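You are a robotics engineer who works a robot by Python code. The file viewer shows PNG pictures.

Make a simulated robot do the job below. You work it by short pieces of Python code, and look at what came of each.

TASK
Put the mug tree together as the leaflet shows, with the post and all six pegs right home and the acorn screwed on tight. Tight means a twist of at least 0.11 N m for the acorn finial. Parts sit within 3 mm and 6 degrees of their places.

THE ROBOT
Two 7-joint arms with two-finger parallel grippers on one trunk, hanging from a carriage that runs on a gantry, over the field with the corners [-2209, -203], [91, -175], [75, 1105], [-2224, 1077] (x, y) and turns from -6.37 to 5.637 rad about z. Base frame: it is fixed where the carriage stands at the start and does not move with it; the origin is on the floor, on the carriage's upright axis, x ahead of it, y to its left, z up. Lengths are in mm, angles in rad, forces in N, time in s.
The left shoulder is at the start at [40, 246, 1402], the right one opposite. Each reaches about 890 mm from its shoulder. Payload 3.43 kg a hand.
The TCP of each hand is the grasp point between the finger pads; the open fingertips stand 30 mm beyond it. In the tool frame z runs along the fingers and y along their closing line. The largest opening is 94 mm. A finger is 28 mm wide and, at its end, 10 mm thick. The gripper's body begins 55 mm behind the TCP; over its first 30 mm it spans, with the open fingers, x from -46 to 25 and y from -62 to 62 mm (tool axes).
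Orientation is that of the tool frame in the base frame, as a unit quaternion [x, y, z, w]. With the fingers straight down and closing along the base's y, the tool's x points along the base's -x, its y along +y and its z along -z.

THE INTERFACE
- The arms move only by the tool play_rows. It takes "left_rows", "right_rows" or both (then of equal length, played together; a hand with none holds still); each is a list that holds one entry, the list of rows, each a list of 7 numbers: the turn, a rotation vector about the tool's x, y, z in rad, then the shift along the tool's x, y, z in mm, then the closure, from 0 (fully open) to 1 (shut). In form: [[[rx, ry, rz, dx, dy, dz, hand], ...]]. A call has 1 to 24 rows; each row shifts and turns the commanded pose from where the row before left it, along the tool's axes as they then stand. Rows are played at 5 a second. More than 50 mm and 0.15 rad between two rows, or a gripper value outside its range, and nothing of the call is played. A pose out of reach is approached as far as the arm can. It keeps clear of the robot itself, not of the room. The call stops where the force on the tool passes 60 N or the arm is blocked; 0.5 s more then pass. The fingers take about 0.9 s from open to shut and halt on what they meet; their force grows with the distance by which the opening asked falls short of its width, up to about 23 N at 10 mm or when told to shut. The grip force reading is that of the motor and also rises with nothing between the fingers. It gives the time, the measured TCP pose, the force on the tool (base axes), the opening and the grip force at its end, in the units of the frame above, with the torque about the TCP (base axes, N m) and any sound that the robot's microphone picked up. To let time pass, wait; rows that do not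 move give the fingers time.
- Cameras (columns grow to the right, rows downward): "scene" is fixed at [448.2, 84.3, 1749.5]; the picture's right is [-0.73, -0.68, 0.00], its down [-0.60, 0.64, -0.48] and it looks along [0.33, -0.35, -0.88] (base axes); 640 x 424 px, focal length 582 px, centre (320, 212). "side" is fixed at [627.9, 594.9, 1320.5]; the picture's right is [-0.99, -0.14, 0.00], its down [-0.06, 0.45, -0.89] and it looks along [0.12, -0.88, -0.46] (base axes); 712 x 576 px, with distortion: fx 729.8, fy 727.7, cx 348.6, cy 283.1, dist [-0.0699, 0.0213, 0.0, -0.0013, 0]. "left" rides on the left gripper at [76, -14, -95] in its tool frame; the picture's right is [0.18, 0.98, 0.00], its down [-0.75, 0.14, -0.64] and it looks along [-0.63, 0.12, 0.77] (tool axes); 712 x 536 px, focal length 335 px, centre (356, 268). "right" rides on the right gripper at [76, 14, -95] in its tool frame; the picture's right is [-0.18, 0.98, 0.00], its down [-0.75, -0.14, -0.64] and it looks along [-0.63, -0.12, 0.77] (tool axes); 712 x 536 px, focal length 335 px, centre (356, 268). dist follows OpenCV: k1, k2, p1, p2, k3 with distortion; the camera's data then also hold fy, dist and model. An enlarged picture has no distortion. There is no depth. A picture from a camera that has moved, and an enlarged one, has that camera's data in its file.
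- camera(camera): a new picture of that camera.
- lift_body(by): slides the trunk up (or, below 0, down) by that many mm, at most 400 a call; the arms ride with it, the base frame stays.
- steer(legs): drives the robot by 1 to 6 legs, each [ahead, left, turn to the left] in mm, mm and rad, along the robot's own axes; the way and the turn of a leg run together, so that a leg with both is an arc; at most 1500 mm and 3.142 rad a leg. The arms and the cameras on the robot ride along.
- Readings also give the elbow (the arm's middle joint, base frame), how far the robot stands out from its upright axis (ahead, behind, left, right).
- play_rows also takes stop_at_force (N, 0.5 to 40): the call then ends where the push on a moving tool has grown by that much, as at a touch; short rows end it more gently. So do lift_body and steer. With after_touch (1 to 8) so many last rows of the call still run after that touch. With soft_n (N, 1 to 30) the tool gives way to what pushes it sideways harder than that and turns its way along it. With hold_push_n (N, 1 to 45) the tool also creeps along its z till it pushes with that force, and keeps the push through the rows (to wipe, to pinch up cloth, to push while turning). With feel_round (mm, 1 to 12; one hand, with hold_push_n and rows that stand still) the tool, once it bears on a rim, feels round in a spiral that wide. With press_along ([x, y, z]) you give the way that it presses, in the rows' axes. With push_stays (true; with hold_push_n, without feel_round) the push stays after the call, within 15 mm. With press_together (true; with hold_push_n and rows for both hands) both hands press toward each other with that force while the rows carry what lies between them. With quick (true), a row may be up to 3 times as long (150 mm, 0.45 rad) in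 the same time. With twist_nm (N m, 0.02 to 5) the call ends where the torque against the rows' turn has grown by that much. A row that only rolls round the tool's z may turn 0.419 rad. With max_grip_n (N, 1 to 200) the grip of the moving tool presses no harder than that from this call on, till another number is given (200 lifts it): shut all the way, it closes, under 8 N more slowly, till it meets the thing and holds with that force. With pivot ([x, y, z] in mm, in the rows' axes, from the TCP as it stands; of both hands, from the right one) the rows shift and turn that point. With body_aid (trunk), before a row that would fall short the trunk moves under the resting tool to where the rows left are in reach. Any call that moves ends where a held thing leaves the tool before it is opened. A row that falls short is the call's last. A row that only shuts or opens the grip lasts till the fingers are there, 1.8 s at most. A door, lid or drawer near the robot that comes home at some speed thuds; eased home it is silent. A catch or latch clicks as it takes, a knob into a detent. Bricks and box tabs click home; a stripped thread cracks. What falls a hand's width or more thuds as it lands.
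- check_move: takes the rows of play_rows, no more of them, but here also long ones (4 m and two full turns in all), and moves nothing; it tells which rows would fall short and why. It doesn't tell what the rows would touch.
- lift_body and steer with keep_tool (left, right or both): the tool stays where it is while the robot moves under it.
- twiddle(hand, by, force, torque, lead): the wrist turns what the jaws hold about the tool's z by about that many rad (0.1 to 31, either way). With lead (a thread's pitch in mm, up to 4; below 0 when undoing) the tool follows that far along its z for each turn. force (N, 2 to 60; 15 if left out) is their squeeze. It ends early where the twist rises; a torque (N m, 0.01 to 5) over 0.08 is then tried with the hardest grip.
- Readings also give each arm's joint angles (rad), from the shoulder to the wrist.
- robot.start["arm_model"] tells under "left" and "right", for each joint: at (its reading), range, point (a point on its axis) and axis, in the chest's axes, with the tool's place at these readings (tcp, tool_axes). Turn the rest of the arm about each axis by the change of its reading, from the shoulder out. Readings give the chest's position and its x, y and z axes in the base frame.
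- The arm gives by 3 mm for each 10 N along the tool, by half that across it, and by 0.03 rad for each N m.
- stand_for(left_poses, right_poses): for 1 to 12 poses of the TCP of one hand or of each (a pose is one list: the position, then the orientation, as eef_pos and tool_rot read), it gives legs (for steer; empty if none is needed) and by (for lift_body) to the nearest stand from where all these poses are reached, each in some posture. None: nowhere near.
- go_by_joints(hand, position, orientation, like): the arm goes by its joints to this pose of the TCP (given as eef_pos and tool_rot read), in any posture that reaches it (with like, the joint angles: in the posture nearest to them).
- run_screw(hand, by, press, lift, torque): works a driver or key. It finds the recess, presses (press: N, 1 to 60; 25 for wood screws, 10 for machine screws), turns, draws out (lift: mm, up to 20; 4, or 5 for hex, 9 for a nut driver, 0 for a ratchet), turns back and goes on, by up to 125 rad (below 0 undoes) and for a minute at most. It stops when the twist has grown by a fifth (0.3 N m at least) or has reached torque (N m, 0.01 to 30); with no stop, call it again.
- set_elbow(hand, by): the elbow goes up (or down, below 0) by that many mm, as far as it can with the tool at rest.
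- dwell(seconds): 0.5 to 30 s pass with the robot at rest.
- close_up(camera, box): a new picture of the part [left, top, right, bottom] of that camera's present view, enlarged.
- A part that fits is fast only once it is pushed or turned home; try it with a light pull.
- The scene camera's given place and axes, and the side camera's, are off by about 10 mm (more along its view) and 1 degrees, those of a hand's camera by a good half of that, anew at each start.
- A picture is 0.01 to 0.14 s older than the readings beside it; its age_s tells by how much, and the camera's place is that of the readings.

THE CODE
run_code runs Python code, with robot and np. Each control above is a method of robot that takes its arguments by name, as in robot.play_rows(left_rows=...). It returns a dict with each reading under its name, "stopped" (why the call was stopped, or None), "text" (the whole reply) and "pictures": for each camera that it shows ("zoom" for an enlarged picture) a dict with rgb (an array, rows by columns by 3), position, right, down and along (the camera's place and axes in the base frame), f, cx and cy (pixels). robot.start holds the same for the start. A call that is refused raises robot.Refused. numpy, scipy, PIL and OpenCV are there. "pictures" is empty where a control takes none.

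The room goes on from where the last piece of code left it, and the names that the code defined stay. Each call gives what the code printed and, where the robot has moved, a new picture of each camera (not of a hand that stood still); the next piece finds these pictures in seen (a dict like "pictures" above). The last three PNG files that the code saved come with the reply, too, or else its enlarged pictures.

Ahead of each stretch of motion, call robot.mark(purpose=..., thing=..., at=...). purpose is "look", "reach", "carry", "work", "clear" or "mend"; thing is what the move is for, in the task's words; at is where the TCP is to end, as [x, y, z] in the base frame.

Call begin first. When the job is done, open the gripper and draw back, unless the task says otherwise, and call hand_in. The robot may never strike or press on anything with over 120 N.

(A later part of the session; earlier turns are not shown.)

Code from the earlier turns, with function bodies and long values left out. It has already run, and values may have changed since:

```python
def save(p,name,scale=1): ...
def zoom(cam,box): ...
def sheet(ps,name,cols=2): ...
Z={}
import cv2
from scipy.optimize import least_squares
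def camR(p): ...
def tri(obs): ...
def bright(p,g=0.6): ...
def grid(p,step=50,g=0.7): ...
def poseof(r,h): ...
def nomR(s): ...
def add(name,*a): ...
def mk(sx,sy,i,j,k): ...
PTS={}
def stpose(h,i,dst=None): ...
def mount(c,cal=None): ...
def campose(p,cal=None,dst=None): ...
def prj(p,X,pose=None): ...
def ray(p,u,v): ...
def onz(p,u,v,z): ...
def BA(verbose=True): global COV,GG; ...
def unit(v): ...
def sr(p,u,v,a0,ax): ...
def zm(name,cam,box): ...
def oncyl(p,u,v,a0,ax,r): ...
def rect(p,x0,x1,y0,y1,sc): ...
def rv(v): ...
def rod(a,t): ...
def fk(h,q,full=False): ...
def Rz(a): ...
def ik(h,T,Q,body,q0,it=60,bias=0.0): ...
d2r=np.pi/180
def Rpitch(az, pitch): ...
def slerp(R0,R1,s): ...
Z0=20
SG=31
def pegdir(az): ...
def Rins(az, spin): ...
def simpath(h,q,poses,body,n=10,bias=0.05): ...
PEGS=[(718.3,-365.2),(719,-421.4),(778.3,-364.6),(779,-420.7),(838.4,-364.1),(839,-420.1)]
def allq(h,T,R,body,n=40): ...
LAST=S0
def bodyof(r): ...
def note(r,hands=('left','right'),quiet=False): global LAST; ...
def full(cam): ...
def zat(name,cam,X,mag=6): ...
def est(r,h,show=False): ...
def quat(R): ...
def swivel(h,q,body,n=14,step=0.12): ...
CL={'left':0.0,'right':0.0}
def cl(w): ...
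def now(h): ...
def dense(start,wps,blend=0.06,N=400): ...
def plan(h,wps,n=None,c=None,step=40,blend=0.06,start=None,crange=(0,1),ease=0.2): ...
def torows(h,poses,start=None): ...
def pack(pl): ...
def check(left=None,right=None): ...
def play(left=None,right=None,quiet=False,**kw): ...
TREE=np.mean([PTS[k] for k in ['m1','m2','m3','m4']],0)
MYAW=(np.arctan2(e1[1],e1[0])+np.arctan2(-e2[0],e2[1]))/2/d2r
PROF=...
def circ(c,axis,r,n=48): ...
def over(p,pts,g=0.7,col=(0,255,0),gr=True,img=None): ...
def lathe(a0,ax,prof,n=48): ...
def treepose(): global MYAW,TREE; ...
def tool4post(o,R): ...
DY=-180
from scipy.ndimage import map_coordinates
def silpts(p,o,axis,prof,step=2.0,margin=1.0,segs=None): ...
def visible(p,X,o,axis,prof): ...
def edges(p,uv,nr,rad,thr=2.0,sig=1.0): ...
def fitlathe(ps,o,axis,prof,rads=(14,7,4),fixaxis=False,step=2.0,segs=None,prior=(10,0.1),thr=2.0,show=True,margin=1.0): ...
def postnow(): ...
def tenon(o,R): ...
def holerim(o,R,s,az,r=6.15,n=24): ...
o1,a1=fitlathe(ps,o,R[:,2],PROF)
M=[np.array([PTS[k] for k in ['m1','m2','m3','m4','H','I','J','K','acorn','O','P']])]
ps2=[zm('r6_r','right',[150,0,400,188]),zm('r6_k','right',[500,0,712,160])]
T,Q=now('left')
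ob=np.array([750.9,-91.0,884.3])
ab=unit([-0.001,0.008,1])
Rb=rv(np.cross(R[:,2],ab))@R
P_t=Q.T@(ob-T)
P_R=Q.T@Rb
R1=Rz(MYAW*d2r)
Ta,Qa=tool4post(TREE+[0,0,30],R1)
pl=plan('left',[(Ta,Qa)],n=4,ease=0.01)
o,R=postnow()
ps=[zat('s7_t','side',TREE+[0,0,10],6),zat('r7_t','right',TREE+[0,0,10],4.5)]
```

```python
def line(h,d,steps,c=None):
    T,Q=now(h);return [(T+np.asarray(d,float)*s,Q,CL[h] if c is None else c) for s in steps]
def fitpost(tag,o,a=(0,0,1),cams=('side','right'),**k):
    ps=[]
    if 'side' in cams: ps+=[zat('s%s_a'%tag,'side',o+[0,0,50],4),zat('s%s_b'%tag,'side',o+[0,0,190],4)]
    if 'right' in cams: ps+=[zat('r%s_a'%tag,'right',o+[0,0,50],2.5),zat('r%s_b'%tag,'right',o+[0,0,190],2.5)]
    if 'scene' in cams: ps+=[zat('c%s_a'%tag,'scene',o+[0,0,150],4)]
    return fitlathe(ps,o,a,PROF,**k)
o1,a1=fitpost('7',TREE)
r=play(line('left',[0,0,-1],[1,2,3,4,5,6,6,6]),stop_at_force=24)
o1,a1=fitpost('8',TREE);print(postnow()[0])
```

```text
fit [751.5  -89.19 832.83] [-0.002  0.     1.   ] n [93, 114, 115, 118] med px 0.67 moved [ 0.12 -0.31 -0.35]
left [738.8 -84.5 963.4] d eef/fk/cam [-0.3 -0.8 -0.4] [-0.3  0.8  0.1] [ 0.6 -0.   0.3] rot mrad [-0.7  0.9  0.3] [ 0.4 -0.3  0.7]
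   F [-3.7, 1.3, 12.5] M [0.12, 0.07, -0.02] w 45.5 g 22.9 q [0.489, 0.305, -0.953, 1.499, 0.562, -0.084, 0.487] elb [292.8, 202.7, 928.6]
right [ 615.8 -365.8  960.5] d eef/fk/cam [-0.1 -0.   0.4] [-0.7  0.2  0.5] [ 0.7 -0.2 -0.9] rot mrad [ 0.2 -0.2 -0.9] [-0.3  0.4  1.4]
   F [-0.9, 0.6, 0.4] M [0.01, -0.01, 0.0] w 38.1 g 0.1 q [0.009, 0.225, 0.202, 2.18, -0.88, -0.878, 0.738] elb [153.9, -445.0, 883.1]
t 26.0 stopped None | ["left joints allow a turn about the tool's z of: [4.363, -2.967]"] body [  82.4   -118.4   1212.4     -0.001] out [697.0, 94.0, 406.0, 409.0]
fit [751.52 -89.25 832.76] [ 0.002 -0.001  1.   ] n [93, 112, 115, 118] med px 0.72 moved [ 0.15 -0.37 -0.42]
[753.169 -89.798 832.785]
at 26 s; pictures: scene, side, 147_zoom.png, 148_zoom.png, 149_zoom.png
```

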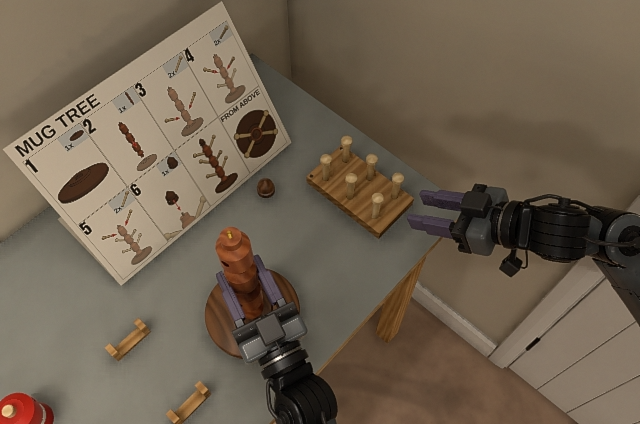

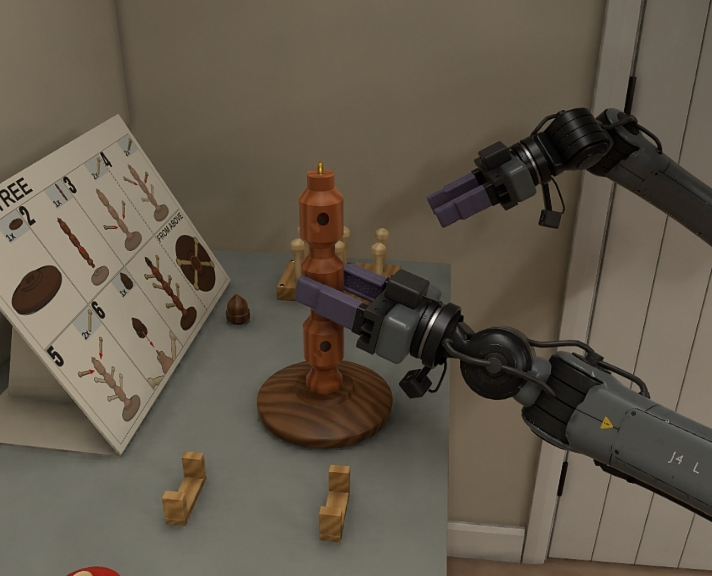

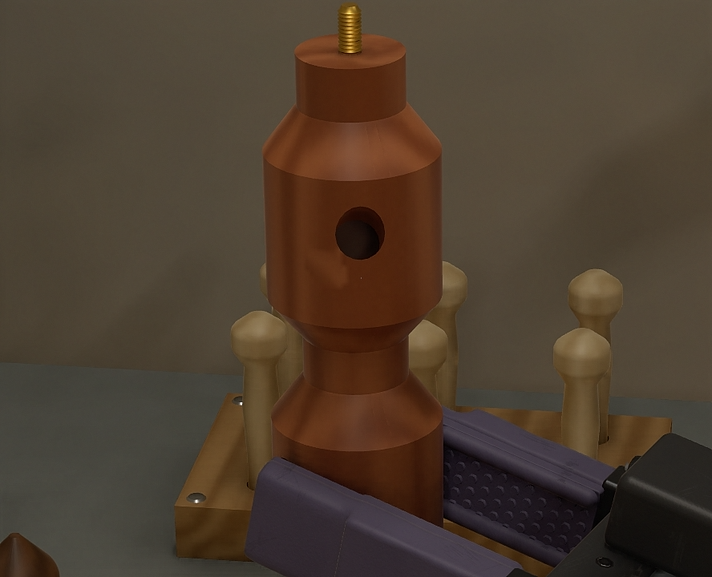

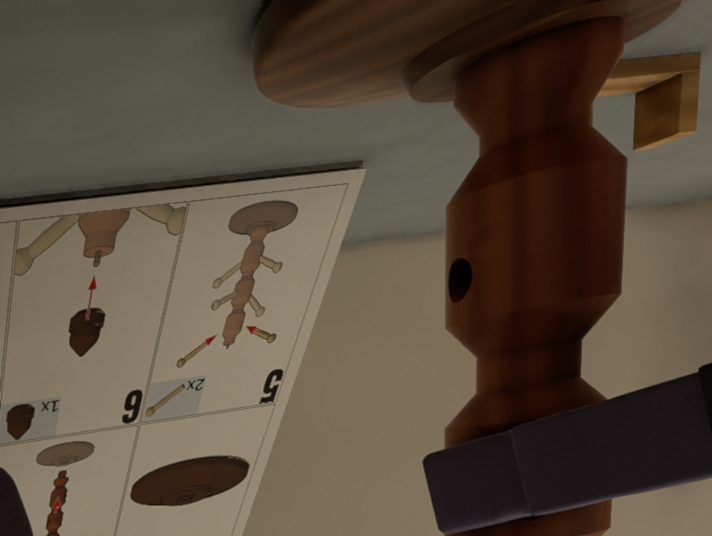

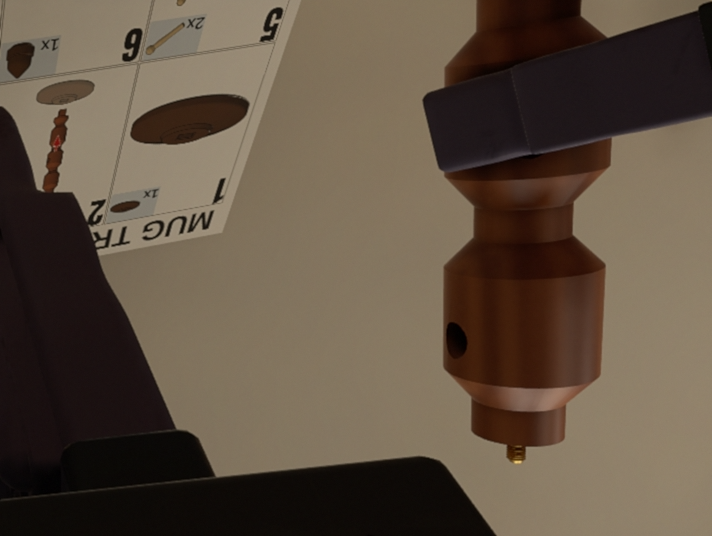

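```python
b0=zat('s8_base','side',TREE+[0,0,-10],4.5)
r=play(line('left',[0,0,-1],[2,4,5,5,0,-6,-10,-13,-13,-13]))
b1=zat('s9_base','side',TREE+[0,0,-10],4.5)
o1,a1=fitpost('9',TREE+[0,0,3],rads=(20,10,4));print(postnow()[0])
sheet([grid(b0),grid(b1),grid(Z['r8_a']),grid(Z['r9_a'])],'a.png')
```

```text
left [738.3 -84.1 968.1] d eef/fk/cam [-1.2 -0.5  0. ] [-0.2  0.5 -0.1] [1.4 0.  0.1] rot mrad [-1.4 -0.7  0.4] [ 1.2  0.4 -0.6]
   F [-0.4, -0.8, -2.9] M [-0.05, 0.03, -0.08] w 45.1 g 22.4 q [0.49, 0.309, -0.944, 1.517, 0.55, -0.106, 0.485] elb [292.1, 206.8, 930.0]
right [ 614.5 -366.2  960.3] d eef/fk/cam [ 0.7 -1.1  0.6] [-0.2  0.6  0.5] [-0.5  0.6 -1.1] rot mrad [ 0.2  0.4 -0.3] [-0.4  0.1  1.2]
   F [-0.2, 0.2, 1.4] M [0.0, -0.03, 0.02] w 38.1 g 0.0 q [0.01, 0.225, 0.202, 2.18, -0.883, -0.878, 0.74] elb [156.1, -448.9, 882.5]
t 28.1 stopped None | ["left joints allow a turn about the tool's z of: [4.363, -2.967]"] body [  81.8   -118.7   1212.3     -0.001] out [697.0, 94.0, 406.0, 410.0]
fit [751.24 -88.67 837.31] [ 0.005 -0.002  1.   ] n [92, 113, 113, 123] med px 0.59 moved [-0.13  0.21  1.13]
[751.265 -89.426 837.288]
at 28 s; pictures: scene, left, side, a.png
```

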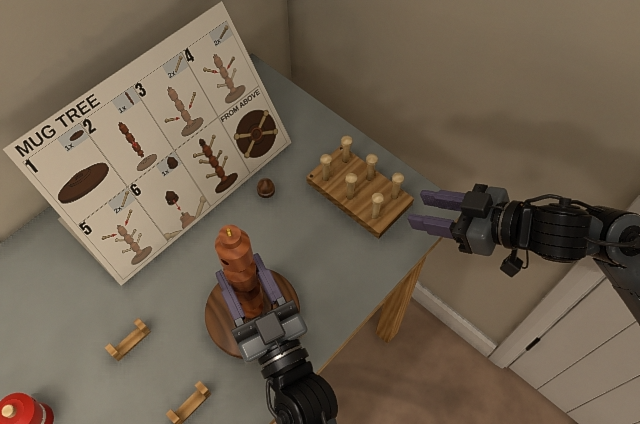

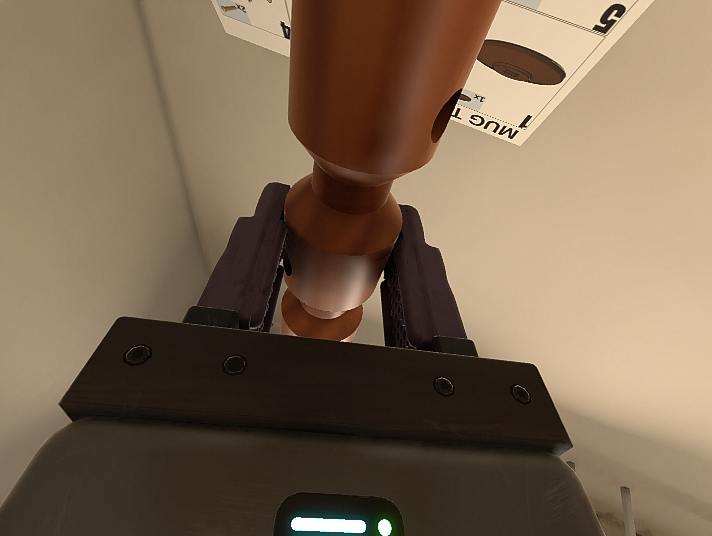

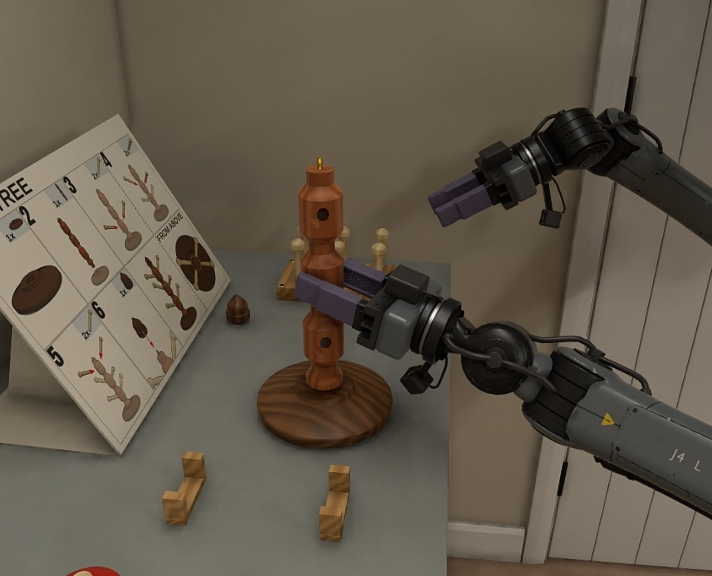

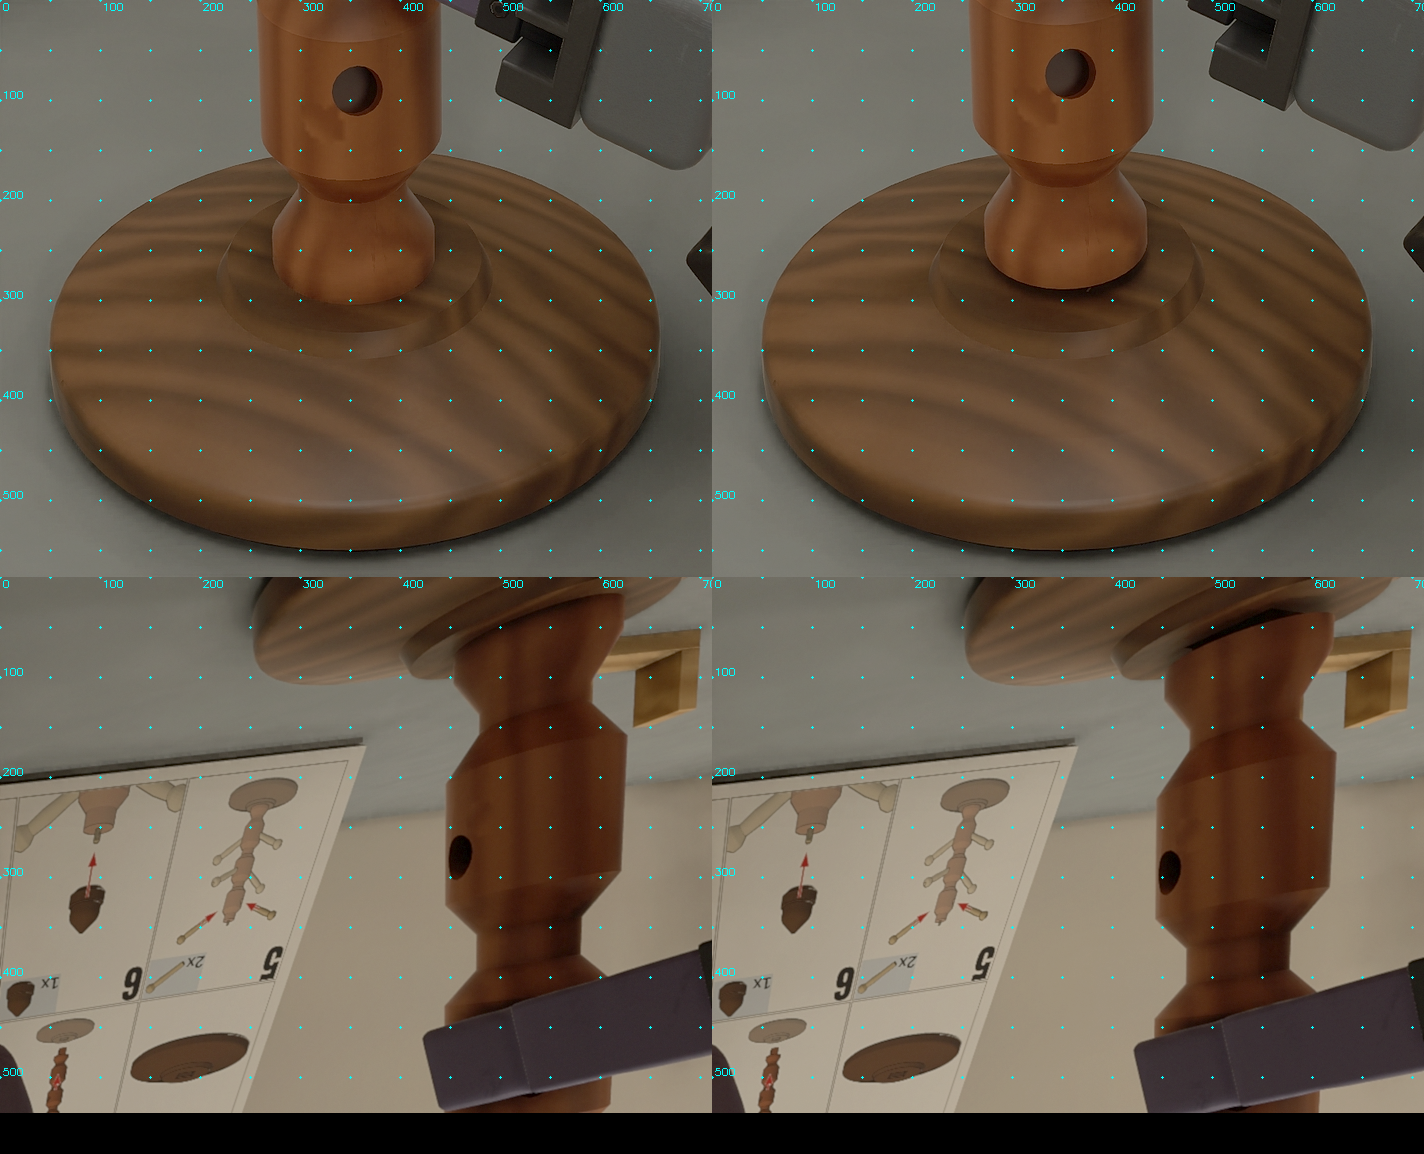

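```python
T,Q=now('left');o,R=postnow();Rb=rv(np.cross(R[:,2],a1))@R
P_t=Q.T@(o1-T);P_R=Q.T@Rb
TREE=np.array([751.45,-89.1,832.8])
R1=Rz(MYAW*d2r);print('yaw',np.degrees(np.arctan2(Rb[1,0],Rb[0,0])))
Ta,Qa=tool4post(TREE+[0,0,29],R1)
robot.mark(purpose='mend',thing='post',at=Ta.tolist())
r=play(plan('left',[(Ta,Qa)],n=3)+[(Ta,Qa,1.0)]*2,quiet=True);print(r['left_ft_force'])
o1,a1=fitpost('10',TREE+[0,0,29]);print(postnow()[0])
T,Q=now('left');o,R=postnow();Rb=rv(np.cross(R[:,2],a1))@R
P_t=Q.T@(o1-T);P_R=Q.T@Rb
robot.mark(purpose='work',thing='post',at=tool4post(TREE,R1)[0].tolist())
pl=[(*tool4post(TREE+[0,0,z],R1),1.0) for z in [26,23,20,17,14,12,10,8,6,5,4,3,2,1,0,-1,-2]]
r=play(pl,stop_at_force=2.5)
o1,a1=fitpost('11',postnow()[0]);print(postnow()[0])
sheet([grid(Z['s11_a']),grid(Z['r11_a'])],'a.png')
```

```text
yaw -16.026026725759888
t 29.3 stopped None | ["left joints allow a turn about the tool's z of: [4.363, -2.967]"] body [  81.9   -118.5   1212.3     -0.001] out [697.0, 94.0, 411.0, 409.0]
[0.1, 0.5, -1.6]
fit [751.79 -89.87 863.37] [-0.  0.  1.] n [90, 120, 113, 122] med px 0.60 moved [ 0.34 -0.77  1.57]
[751.486 -89.572 862.897]
left [737.6 -84.4 983.2] d eef/fk/cam [ 0.8 -0.5 -0.1] [0.2 1.2 0.6] [-1.1 -0.7 -0.4] rot mrad [ 0.  -0.8  0.3] [-0.1  0.5 -0. ]
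   F [0.1, -0.8, -2.7] M [-0.03, 0.01, -0.04] w 45.1 g 22.0 q [0.506, 0.323, -0.949, 1.553, 0.552, -0.141, 0.482] elb [299.6, 210.4, 931.8]
right [ 614.6 -366.   960.2] d eef/fk/cam [ 0.7 -1.1  0.4] [-0.   0.4  0.9] [-0.6  0.7 -1.3] rot mrad [ 0.8 -0.1 -1.2] [-0.8  0.5  1.7]
   F [-0.4, -0.6, -0.3] M [0.04, -0.01, 0.0] w 38.1 g 0.0 q [0.01, 0.225, 0.202, 2.18, -0.881, -0.878, 0.74] elb [158.0, -443.9, 883.3]
t 30.8 stopped stopped in row 5 (left hand): the force on the tool changed by as much as was asked; the commanded pose now lies on the row's line, as far along as the tool got | ["left joints allow a turn about the tool's z of: [4.363, -2.967]", "stopped in row 5 (left hand): the force on the tool changed by as much as was asked; the commanded pose now lies on the row's line, as far along as the tool got"] body [  81.9   -118.6   1212.3     -0.001] out [696.0, 94.0, 410.0, 409.0]
fit [751.3 -88.9 853. ] [-0.     0.001  1.   ] n [92, 114, 111, 124] med px 0.62 moved [-0.23  0.41 -0.02]
[751.536 -89.311 853.011]
at 31 s; pictures: scene, left, side, a.png
```

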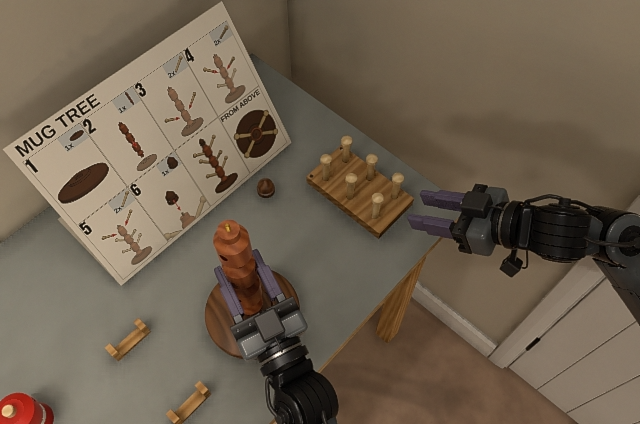

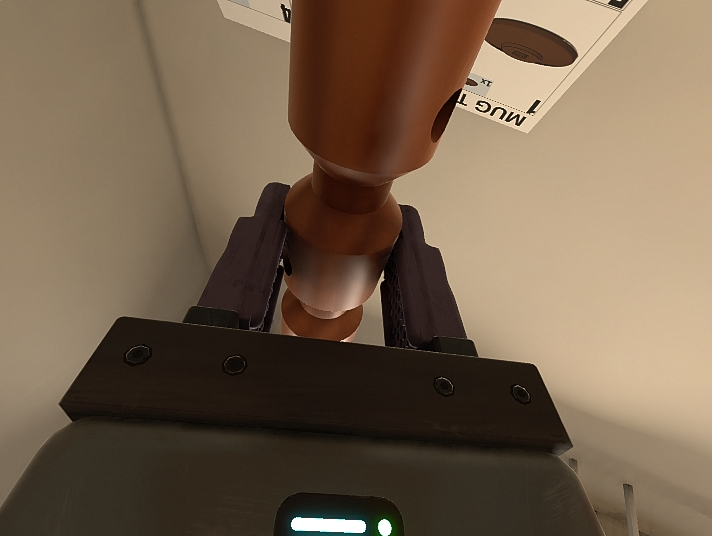

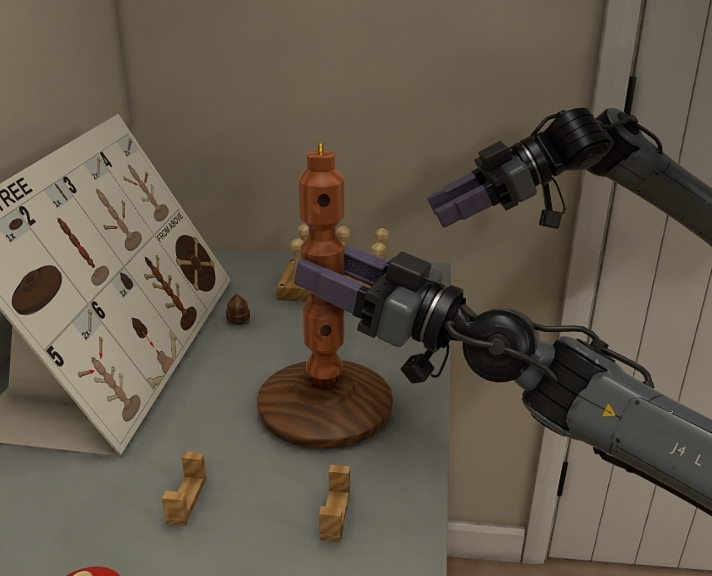

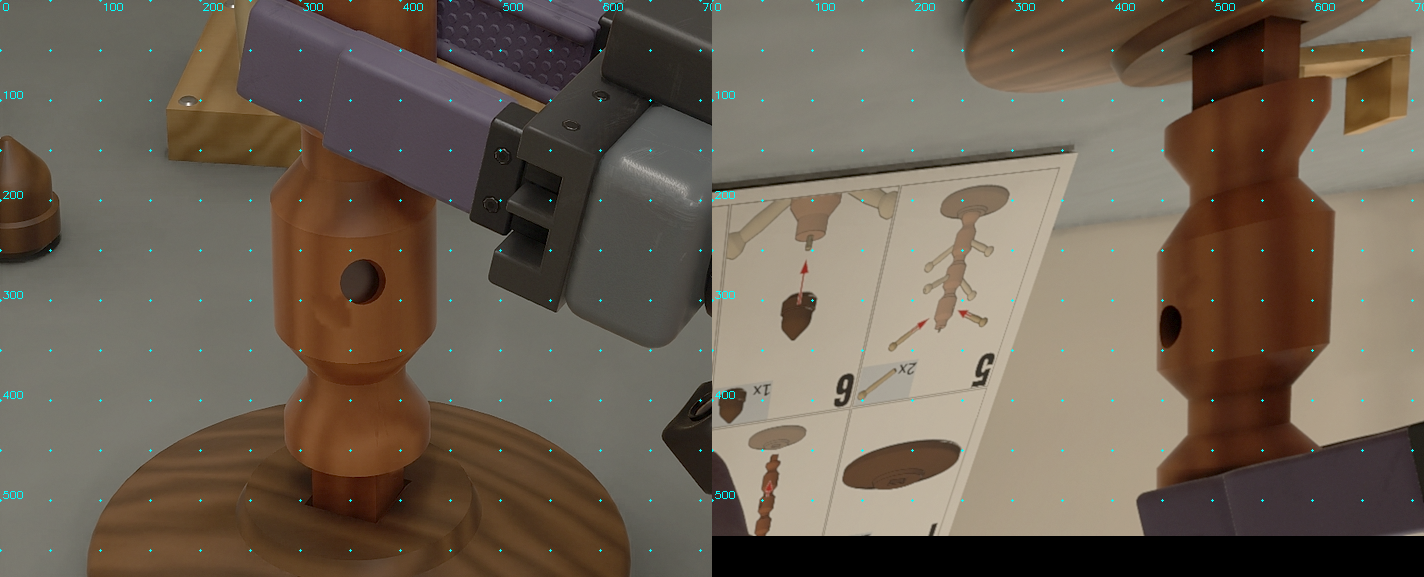

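```python
r=play(line('left',[0,0,-1],[3,6,9,11,13,15,16,17,18,19,20,21,22,23]),stop_at_force=3)
o1,a1=fitpost('12',postnow()[0]);print(postnow()[0])
sheet([grid(Z['s12_a']),grid(Z['r12_a'])],'a.png')
```

```text
left [737.4 -84.4 982.7] d eef/fk/cam [ 0.3 -0.1  0.1] [0.4 1.1 0.4] [-0.7 -1.  -0.5] rot mrad [0.  0.2 0. ] [0.1 0.5 0.5]
   F [-0.3, 0.8, -3.3] M [0.09, 0.02, -0.06] w 45.1 g 22.4 q [0.506, 0.323, -0.949, 1.552, 0.55, -0.141, 0.482] elb [299.6, 210.4, 931.8]
right [ 614.6 -366.   960.2] d eef/fk/cam [ 0.7 -1.   0.4] [-0.1  0.4  0.9] [-0.6  0.6 -1.3] rot mrad [ 0.8 -0.1 -1.2] [-0.8  0.5  1.7]
   F [0.0, -0.4, -0.4] M [-0.01, 0.0, -0.01] w 38.1 g 0.0 q [0.01, 0.225, 0.202, 2.18, -0.881, -0.878, 0.74] elb [158.0, -443.9, 883.3]
t 31.7 stopped stopped in row 2 (left hand): the force on the tool changed by as much as was asked; the commanded pose now lies on the row's line, as far along as the tool got | ["left joints allow a turn about the tool's z of: [4.363, -2.967]", "stopped in row 2 (left hand): the force on the tool changed by as much as was asked; the commanded pose now lies on the row's line, as far along as the tool got"] body [  81.8   -118.5   1212.3     -0.001] out [697.0, 94.0, 410.0, 409.0]
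fit [751.33 -88.96 852.33] [ 0.002 -0.001  1.   ] n [92, 115, 111, 124] med px 0.61 moved [-0.01  0.18 -0.17]
[751.338 -89.133 852.499]
at 32 s; pictures: scene, side, a.png
```

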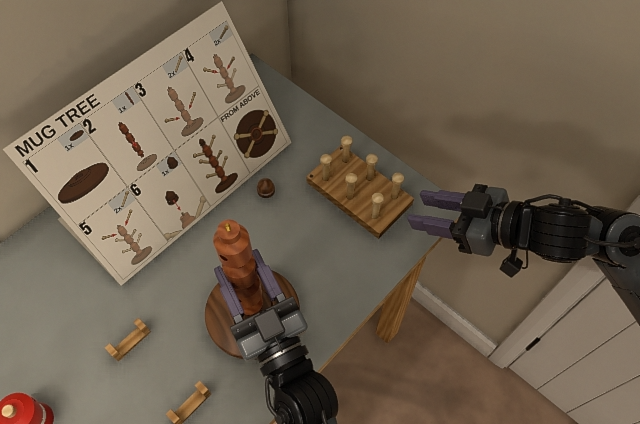

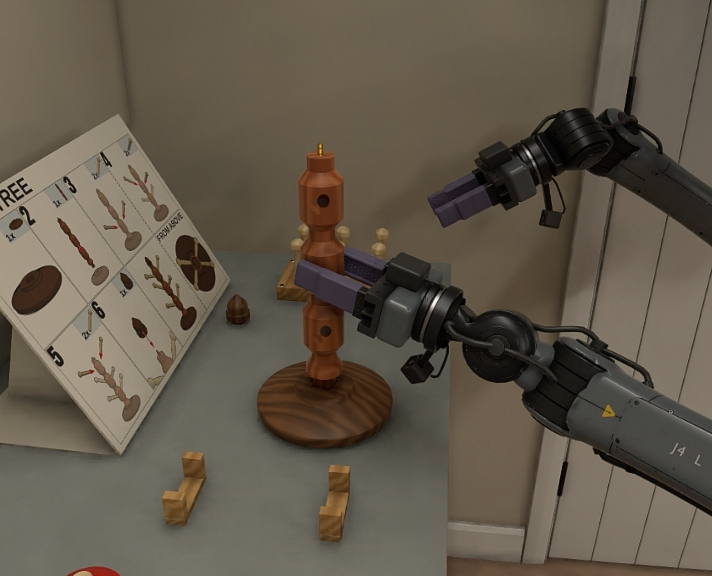

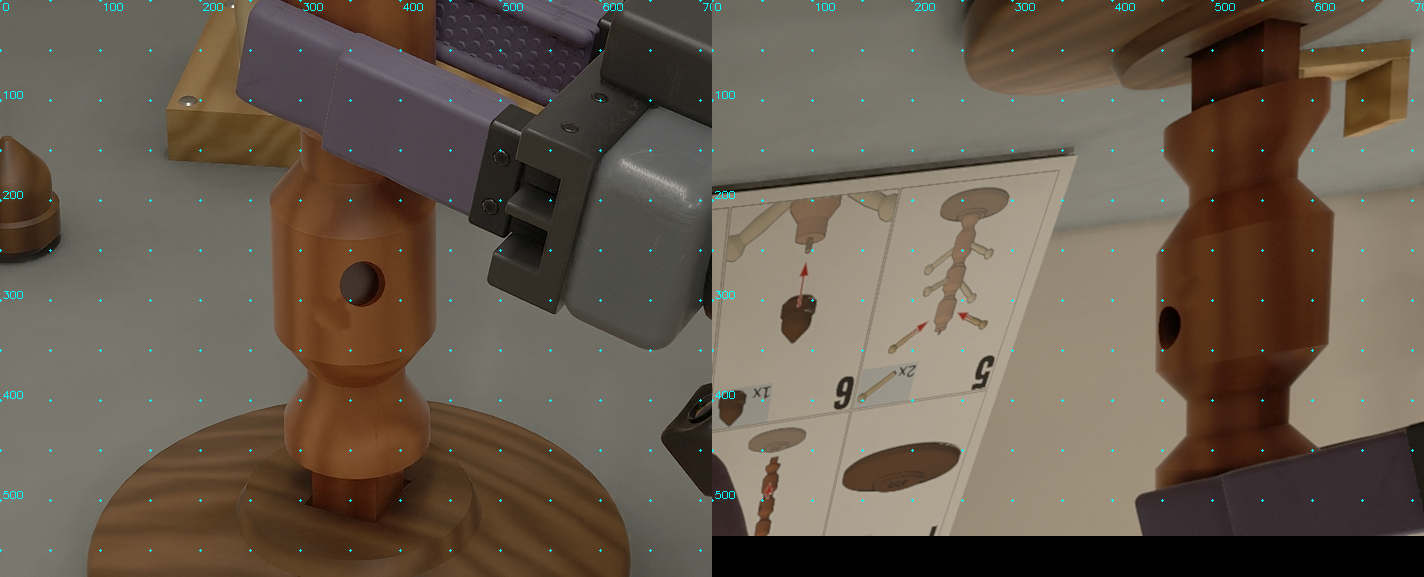

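```python
r=play(line('left',[0,0,-1],[3,7,11,15,18,18,18,18]),quiet=True);print(r['left_ft_force'],r['left_moment'])
o1,a1=fitpost('13',postnow()[0]);print(postnow()[0])
r=play(line('left',[0,0,-1],[3,6,9,12,14,15,15,15,15]),quiet=True);print(r['left_ft_force'],r['left_moment'])
o1,a1=fitpost('14',postnow()[0]);print(postnow()[0])
print(r['text'])
sheet([grid(Z['s14_a']),grid(Z['r14_a'])],'a.png')
```

```text
t 33.3 stopped None | ["left joints allow a turn about the tool's z of: [4.363, -2.967]"] body [  82.1   -118.6   1212.3     -0.001] out [696.0, 94.0, 407.0, 409.0]
[-0.2, 0.0, -0.4] [0.02, -0.08, -0.05]
fit [751.27 -88.94 835.71] [0.    0.001 1.   ] n [92, 113, 115, 120] med px 0.62 moved [-0.27 -0.56 -0.35]
[751.539 -88.384 836.058]
t 35.2 stopped None | ["left joints allow a turn about the tool's z of: [4.363, -2.967]"] body [  82.3   -119.3   1211.7     -0.001] out [698.0, 94.0, 404.0, 409.0]
[-5.3, -0.1, 20.6] [0.05, -0.17, -0.1]
fit [751.34 -88.84 832.99] [0.007 0.    1.   ] n [94, 118, 117, 122] med px 0.59 moved [-3.76  1.71  0.45]
[755.098 -90.549 832.546]
time_s: 35.2
left_eef_pos: [738.9, -84.5, 962.7]
left_tool_rot: [0.102, 0.613, -0.131, 0.773]
left_ft_force: [-5.3, -0.1, 20.6]
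left_mean force: [-5.26, 0.96, 19.88]
left_moment: [0.05, -0.17, -0.1]
left_grip_width: 45.1
left_finger_force: 22.0
left_joint angles: [0.485, 0.3, -0.953, 1.485, 0.569, -0.052, 0.492]
left_elbow: [291.1, 202.8, 926.6]
right_eef_pos: [615.0, -365.8, 960.9]
right_tool_rot: [-0.112, 0.845, 0.067, 0.519]
right_ft_force: [-0.1, -0.2, 0.3]
right_mean force: [-0.34, 0.07, -0.08]
right_moment: [0.0, -0.02, 0.02]
right_grip_width: 38.1
right_finger_force: 0.0
right_joint angles: [0.009, 0.225, 0.202, 2.18, -0.88, -0.878, 0.738]
right_elbow: [157.5, -445.8, 881.4]
left joints allow a turn about the tool's z of: [4.363, -2.967]
trunk travel left (down, up): [-445.0, 336.0]
robot x, y, heading: [82.5, -119.1, -0.003]
stands out: [698.0, 94.0, 404.0, 409.0]
chest position: [82.3, -119.3, 1211.7]
chest axes: [[1.0, -0.0006, 0.0008], [0.0006, 1.0, 0.0002], [-0.0008, -0.0002, 1.0]]
at 35 s; pictures: scene, left, side, a.png
```

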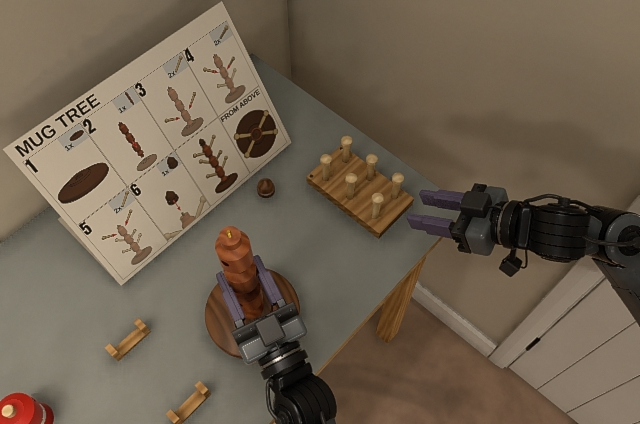

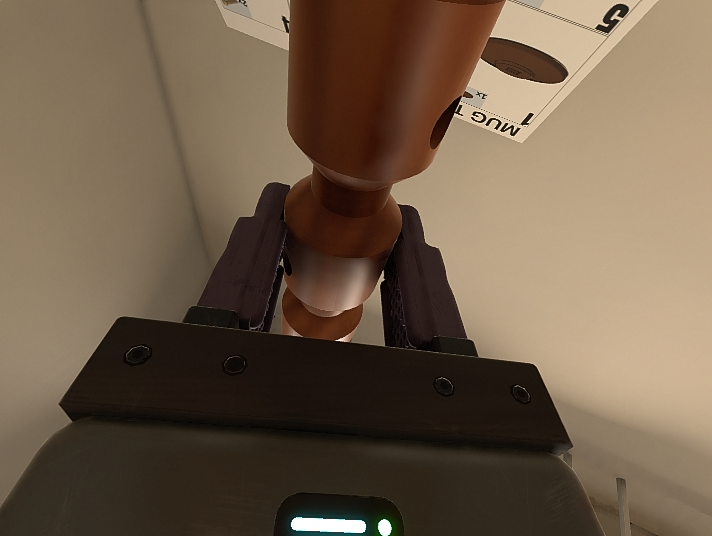

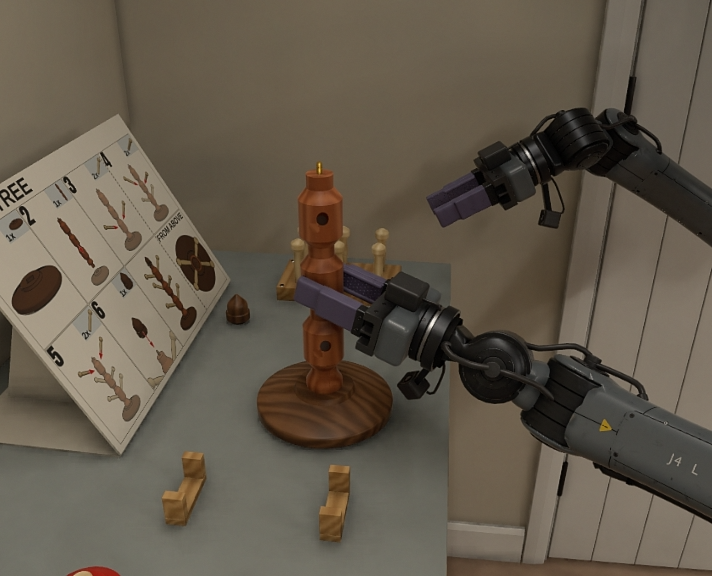

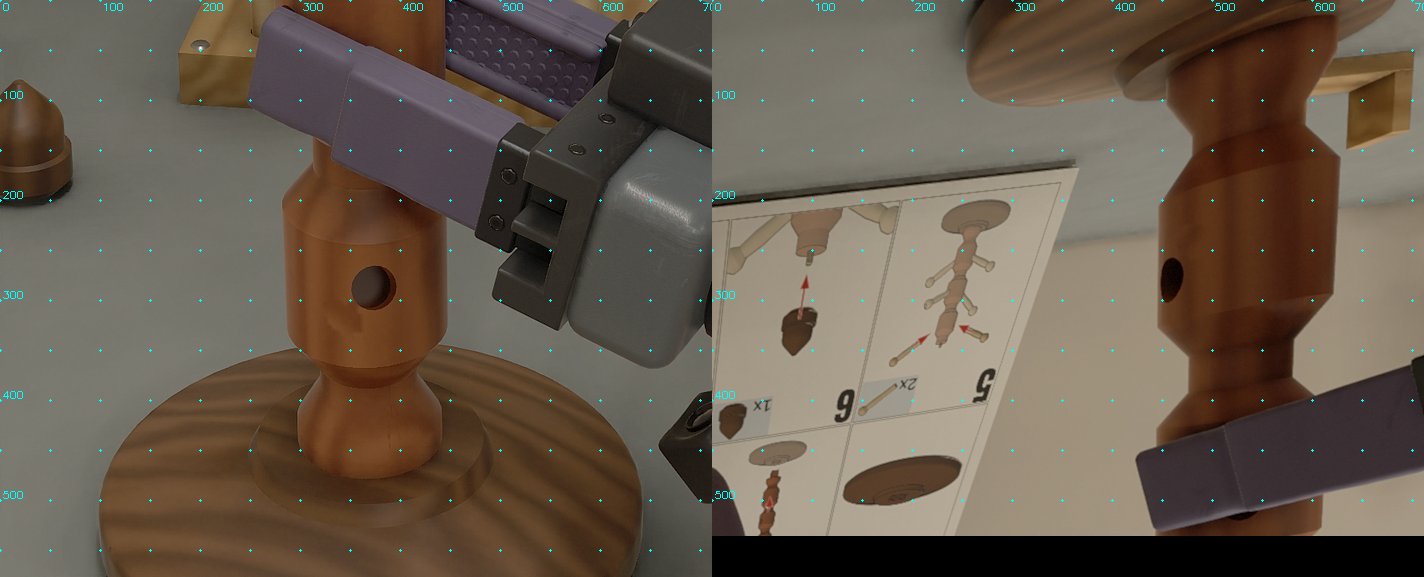

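```python
def shift(pa,pb,box):
    l,t,r_,b=box;A=cv2.cvtColor(np.asarray(pa['rgb']).astype(np.uint8),cv2.COLOR_RGB2GRAY).astype(np.float32);B=cv2.cvtColor(np.asarray(pb['rgb']).astype(np.uint8),cv2.COLOR_RGB2GRAY).astype(np.float32)
    m=cv2.matchTemplate(B,A[t:b,l:r_],cv2.TM_CCOEFF_NORMED);_,mx,_,(x,y)=cv2.minMaxLoc(m)
    f=lambda a,b,c:0.5*(a-c)/(a-2*b+c)
    try: return round(x-l+f(*m[y,x-1:x+2]),2),round(y-t+f(*m[y-1:y+2,x]),2),round(mx,2)
    except Exception: return x-l,y-t,mx
def basestate():
    b=zat('s_b','side',np.array([751.375,-88.881,823.18]),4.5);return shift(b0,b,(120,400,600,560)),shift(b0,b,(250,50,460,250))
print(basestate())
for st in [[5,10,13,14.5,14.5,14.5,14.5],[1,1,1,1],[1,1,1,1]]:
    r=play(line('left',[0,0,1],st),quiet=True);bs=basestate();print(r['left_mean force'],r['left_moment'],'base/post px',bs)
    if bs[1][1]-bs[0][1]<-1.5: break
sheet([grid(b0),grid(Z['s_b'])],'a.png')
```

```text
((np.float32(-0.0), np.float32(-0.07), 1.0), (np.float32(0.07), np.float32(-0.46), 0.98))
t 36.7 stopped None | ["left joints allow a turn about the tool's z of: [4.363, -2.967]"] body [  81.4   -119.9   1211.8     -0.001] out [697.0, 94.0, 405.0, 410.0]
[0.27, -0.33, -5.38] [-0.05, 0.01, -0.06] base/post px ((np.float32(2.34), np.float32(-0.04), 1.0), (np.float32(1.47), np.float32(-7.03), 0.94))
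at 37 s; pictures: scene, side, a.png
```

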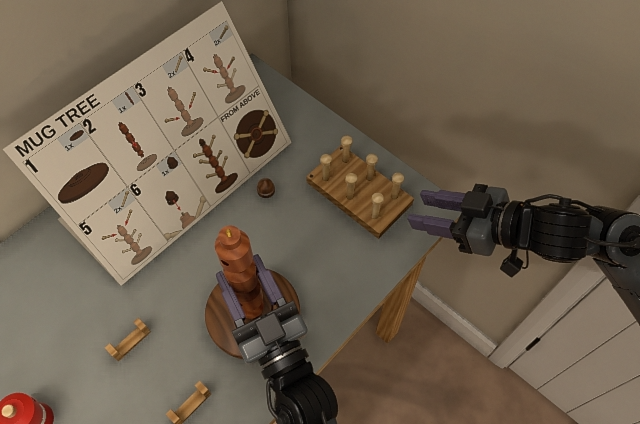

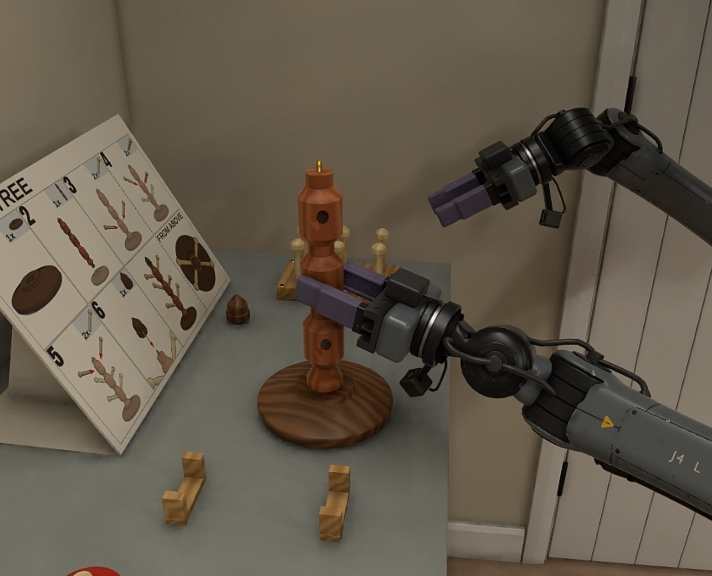

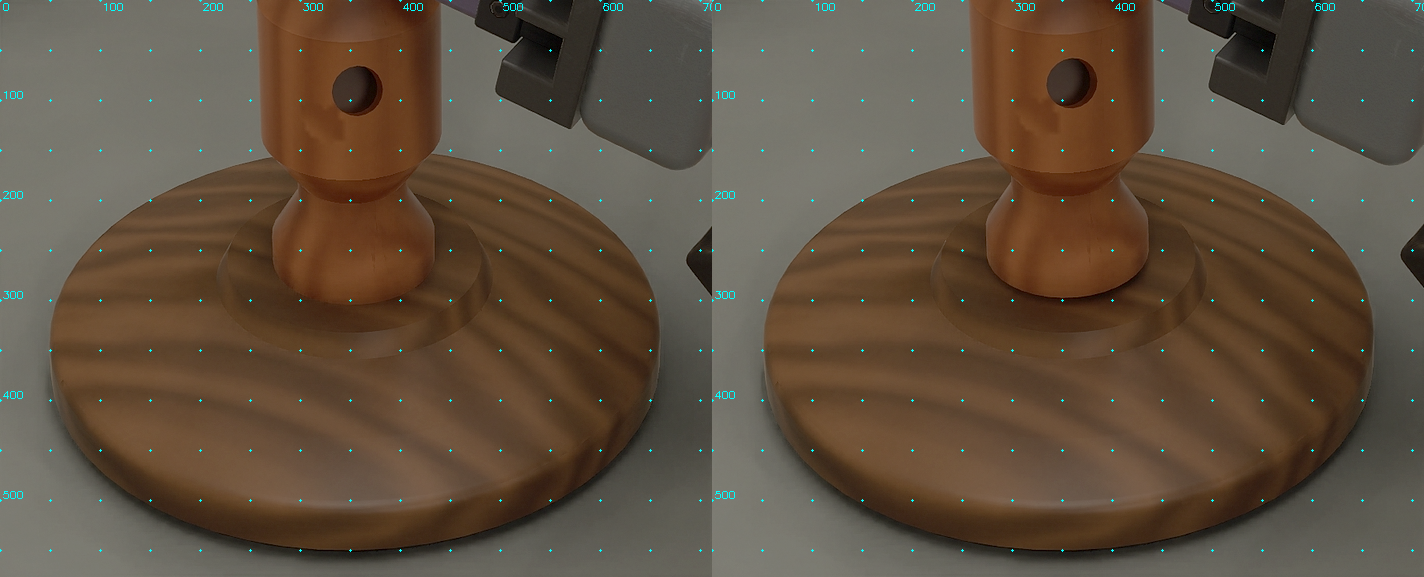

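```python
def boxpts(x,y,z,d=5):
    g=[np.linspace(a,b,max(2,int(np.ceil(abs(b-a)/d))+1)) for a,b in (x,y,z)];P=np.stack(np.meshgrid(*g,indexing='ij'),-1).reshape(-1,3)
    m=np.zeros(len(P),bool)
    for i,(a,b) in enumerate((x,y,z)): m|=np.isclose(P[:,i],a)|np.isclose(P[:,i],b)
    return P[m]
def sph(c,r,n=200):
    i=np.arange(n)+.5;ph=np.arccos(1-2*i/n);th=np.pi*(1+5**.5)*i;return np.array(c)+r*np.c_[np.cos(th)*np.sin(ph),np.sin(th)*np.sin(ph),np.cos(ph)]
def handpts(h,w):
    s=1 if h=='right' else -1;D={}
    D['finger']=np.vstack([boxpts((-14,14),(sg*w/2,sg*(w/2+t)),z,d) for sg in(1,-1) for t,z,d in [(10,(12,30),2.5),(15,(-42,12),4),(17,(-55,-42),5)]])
    D['body']=np.vstack([boxpts((-25,25),(-46,46),(-105,-55),7),boxpts((-47,-25),(-22,22),(-100,-55),7)]+[circ([0,0,z],np.array([0,0,1.]),36,24) for z in(-105,-120,-135)])
    D['cam']=np.vstack([sph([84,12*s,-110],22,80),np.linspace([35,5*s,-125],[75,12*s,-115],8)])
    D['wrist']=sph([0,0,-190],62)
    return D
PEG=[(-14,5),(-13,6),(0,6),(14,6.35),(31,7.25),(49,6.3),(57,10.4),(64.4,10.4),(70.5,4)]
BASE=[(-34,80),(-20,80),(-8,36),(0,33)]
def sdl(X,o,axis,prof):
    Y=X-o;s=Y@axis;r=np.linalg.norm(Y-s[:,None]*axis,axis=1);P=np.array([(prof[0][0],0)]+list(prof)+[(prof[-1][0],0)],float);q=np.c_[s,r];d=np.full(len(X),1e9)
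    for a,b in zip(P,P[1:]):
        t=np.clip((q-a)@(b-a)/((b-a)@(b-a)),0,1);d=np.minimum(d,np.linalg.norm(q-a-t[:,None]*(b-a),axis=1))
    return np.where(r<np.interp(s,P[1:-1,0],P[1:-1,1],left=-1,right=-1),-d,d)
from scipy.spatial import cKDTree
UP=np.array([0,0,1.])
def holepos(tier,az): return TREE+[0,0,52+75*tier]+26.56*pegdir(az)
def clear(h,T,R,w,pegs=(),rack=(),other=None):
    out={}
    for k,P in handpts(h,w).items():
        X=T+P@R.T
        out[k+'-post']=sdl(X,TREE,UP,PROF).min();out[k+'-base']=sdl(X,TREE,UP,BASE).min();out[k+'-table']=(X[:,2]-799).min()
        out[k+'-rack']=np.linalg.norm(np.maximum(np.abs(X-[778.3,-391.7,810])-[91,51,11],0),axis=1).min()
        for t,a in pegs: out[k+'-peg%d@%d'%(t,a)]=sdl(X,holepos(t,a),pegdir(a),PEG).min()
        for i in rack: out[k+'-rackpeg%d'%i]=sdl(X,np.r_[PEGS[i],821.1],UP,PEG).min()
        if other is not None: out[k+'-other']=other.query(X)[0].min()
    return out
def top(o,n=4): return [(k,round(float(v),1)) for k,v in sorted(o.items(),key=lambda kv:kv[1])[:n]]
def cloud(h,T,R,w): return cKDTree(T+np.vstack(list(handpts(h,w).values()))@R.T)
LT=TREE+[0,0,243+30]
for tier,az,pegs in [(0,284,[(0,104)]),(1,224,[(0,104),(0,284),(1,44)]),(2,284,[(0,284),(1,224),(1,44),(2,104)]),(1,255,[(0,135),(0,315),(1,75)]),(2,255,[(0,255),(1,195),(2,75)])]:
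    for spin in [0,-15,15]:
        R=Rins(az,spin);T=holepos(tier,az)+SG*pegdir(az)-Z0*R[:,2]
        print(tier,az,spin,'z',R[:,2],top(clear('right',T,R,30,pegs,other=cloud('left',LT,Rpitch(-16,90),28))))
body=bodyof(LAST)+[0,0,125,0]
ps=[('keep',*now('right'))]
for i,(tier,az) in enumerate([(0,284),(0,284),(1,224),(1,224),(2,284),(2,284)]):
    R=Rpitch(5,40);ps.append(('peg%d'%i,np.r_[PEGS[i],852.1]-Z0*R[:,2],R))
    R=Rins(az,0);ps.append(('ins%d'%i,holepos(tier,az)+SG*pegdir(az)-Z0*R[:,2],R))
qr=simpath('right',LAST['right_joint angles'],ps,body,bias=0.0)
ql=simpath('left',LAST['left_joint angles'],[('top',LT,Rpitch(-16,90))],body,bias=0.0)
```

```text
0 284 0 z [ 0.609  0.725 -0.321] [('finger-post', 7.0), ('finger-peg0@104', 42.0), ('finger-base', 52.6), ('body-post', 66.0)]
0 284 -15 z [ 0.607  0.623 -0.493] [('finger-post', 7.1), ('finger-peg0@104', 42.1), ('body-post', 50.1), ('finger-base', 53.6)]
0 284 15 z [ 0.559  0.815 -0.15 ] [('finger-post', 7.3), ('finger-peg0@104', 42.3), ('finger-base', 53.0), ('wrist-rack', 73.4)]
1 224 0 z [ 0.933 -0.164 -0.321] [('finger-post', 6.8), ('finger-peg1@44', 42.0), ('finger-other', 56.8), ('finger-peg0@284', 58.7)]
1 224 -15 z [ 0.843 -0.214 -0.493] [('finger-post', 6.8), ('finger-peg1@44', 42.1), ('body-post', 50.1), ('finger-other', 53.6)]
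1 224 15 z [ 0.986 -0.077 -0.15 ] [('finger-post', 7.0), ('finger-peg1@44', 42.3), ('finger-peg0@284', 55.4), ('finger-other', 57.7)]
2 284 0 z [ 0.609  0.725 -0.321] [('finger-other', 0.5), ('finger-post', 6.5), ('finger-peg2@104', 42.0), ('finger-peg1@224', 50.7)]
2 284 -15 z [ 0.607  0.623 -0.493] [('finger-other', 0.6), ('finger-post', 6.6), ('body-other', 35.0), ('finger-peg2@104', 42.1)]
2 284 15 z [ 0.559  0.815 -0.15 ] [('finger-other', 0.3), ('finger-post', 6.7), ('finger-peg2@104', 42.3), ('finger-peg1@224', 54.8)]
1 255 0 z [ 0.884  0.339 -0.321] [('finger-post', 6.8), ('finger-peg1@75', 42.0), ('finger-other', 58.5), ('finger-peg0@315', 58.7)]
1 255 -15 z [ 0.833  0.25  -0.493] [('finger-post', 6.8), ('finger-peg1@75', 42.1), ('body-other', 48.9), ('body-post', 50.1)]
1 255 15 z [ 0.884  0.442 -0.15 ] [('finger-post', 7.0), ('finger-peg1@75', 42.3), ('finger-peg0@315', 55.4), ('finger-other', 59.0)]
2 255 0 z [ 0.884  0.339 -0.321] [('finger-other', 0.8), ('finger-post', 6.5), ('finger-peg2@75', 42.0), ('body-other', 48.2)]
2 255 -15 z [ 0.833  0.25  -0.493] [('finger-other', 0.9), ('finger-post', 6.6), ('body-other', 32.4), ('finger-peg2@75', 42.1)]
2 255 15 z [ 0.884  0.442 -0.15 ] [('finger-other', 0.8), ('finger-post', 6.7), ('finger-peg2@75', 42.3), ('finger-peg1@195', 54.8)]
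right keep err 0.0/0.0 [-0.16  0.15  0.12  1.95 -0.49 -0.62  0.29] elb [  98. -421. 1002.] wr [ 450. -410. 1047.]
right peg0 err 0.0/0.0 [ 0.13  0.09 -0.03  1.48 -0.15 -0.72  0.13] elb [ 197. -396. 1006.] wr [ 558. -379.  987.]
right ins0 err 0.0/0.0 [ 0.51 -0.25  0.45  0.93 -0.91 -0.57  0.68] elb [ 307. -295. 1061.] wr [ 636. -290.  981.]
right peg1 err 0.0/0.0 [ 0.14  0.13  0.1   1.44 -0.31 -0.7   0.15] elb [ 200. -413. 1009.] wr [ 559. -435.  987.]
right ins1 err 0.0/0.0 [ 0.51 -0.25  0.46  0.93 -0.91 -0.57  0.67] elb [ 307. -294. 1061.] wr [ 636. -290.  981.]
right peg2 err 0.0/0.0 [ 0.33  0.09 -0.05  1.23 -0.14 -0.67  0.13] elb [ 259. -394. 1027.] wr [ 618. -379.  987.]
right ins2 err 0.0/0.0 [ 0.18 -0.4  -0.5   1.39  0.83 -0.28  0.83] elb [ 204. -220. 1041.] wr [ 520.  -89. 1056.]
right peg3 err 0.0/0.0 [ 0.38  0.38 -0.3   1.19 -0.28 -0.56  0.54] elb [ 268. -482. 1052.] wr [ 619. -435.  987.]
right ins3 err 0.0/0.0 [ 0.19 -0.39 -0.51  1.39  0.84 -0.28  0.84] elb [ 206. -223. 1040.] wr [ 520.  -89. 1056.]
right peg4 err 0.0/0.0 [ 0.6   0.23 -0.41  0.89 -0.18 -0.51  0.49] elb [ 333. -433. 1079.] wr [ 678. -378.  987.]
right ins4 err 0.0/0.1 [ 0.51 -0.13  0.14  1.35 -1.03 -0.64  1.3 ] elb [ 314. -326. 1059.] wr [ 636. -290. 1131.]
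right peg5 err 0.1/0.1 [ 0.6   0.28 -0.29  0.85 -0.27 -0.47  0.44] elb [ 332. -451. 1083.] wr [ 679. -434.  987.]
right ins5 err 0.0/0.0 [ 0.52 -0.15  0.17  1.35 -1.04 -0.66  1.28] elb [ 314. -319. 1060.] wr [ 636. -290. 1131.]
left top err 0.0/0.1 [ 1.16 -0.3   0.1   0.65 -0.73 -1.89  0.66] elb [ 431.   29. 1235.] wr [ 751.  -89. 1296.]
at 37 s; pictures: none, as the robot has not moved
```

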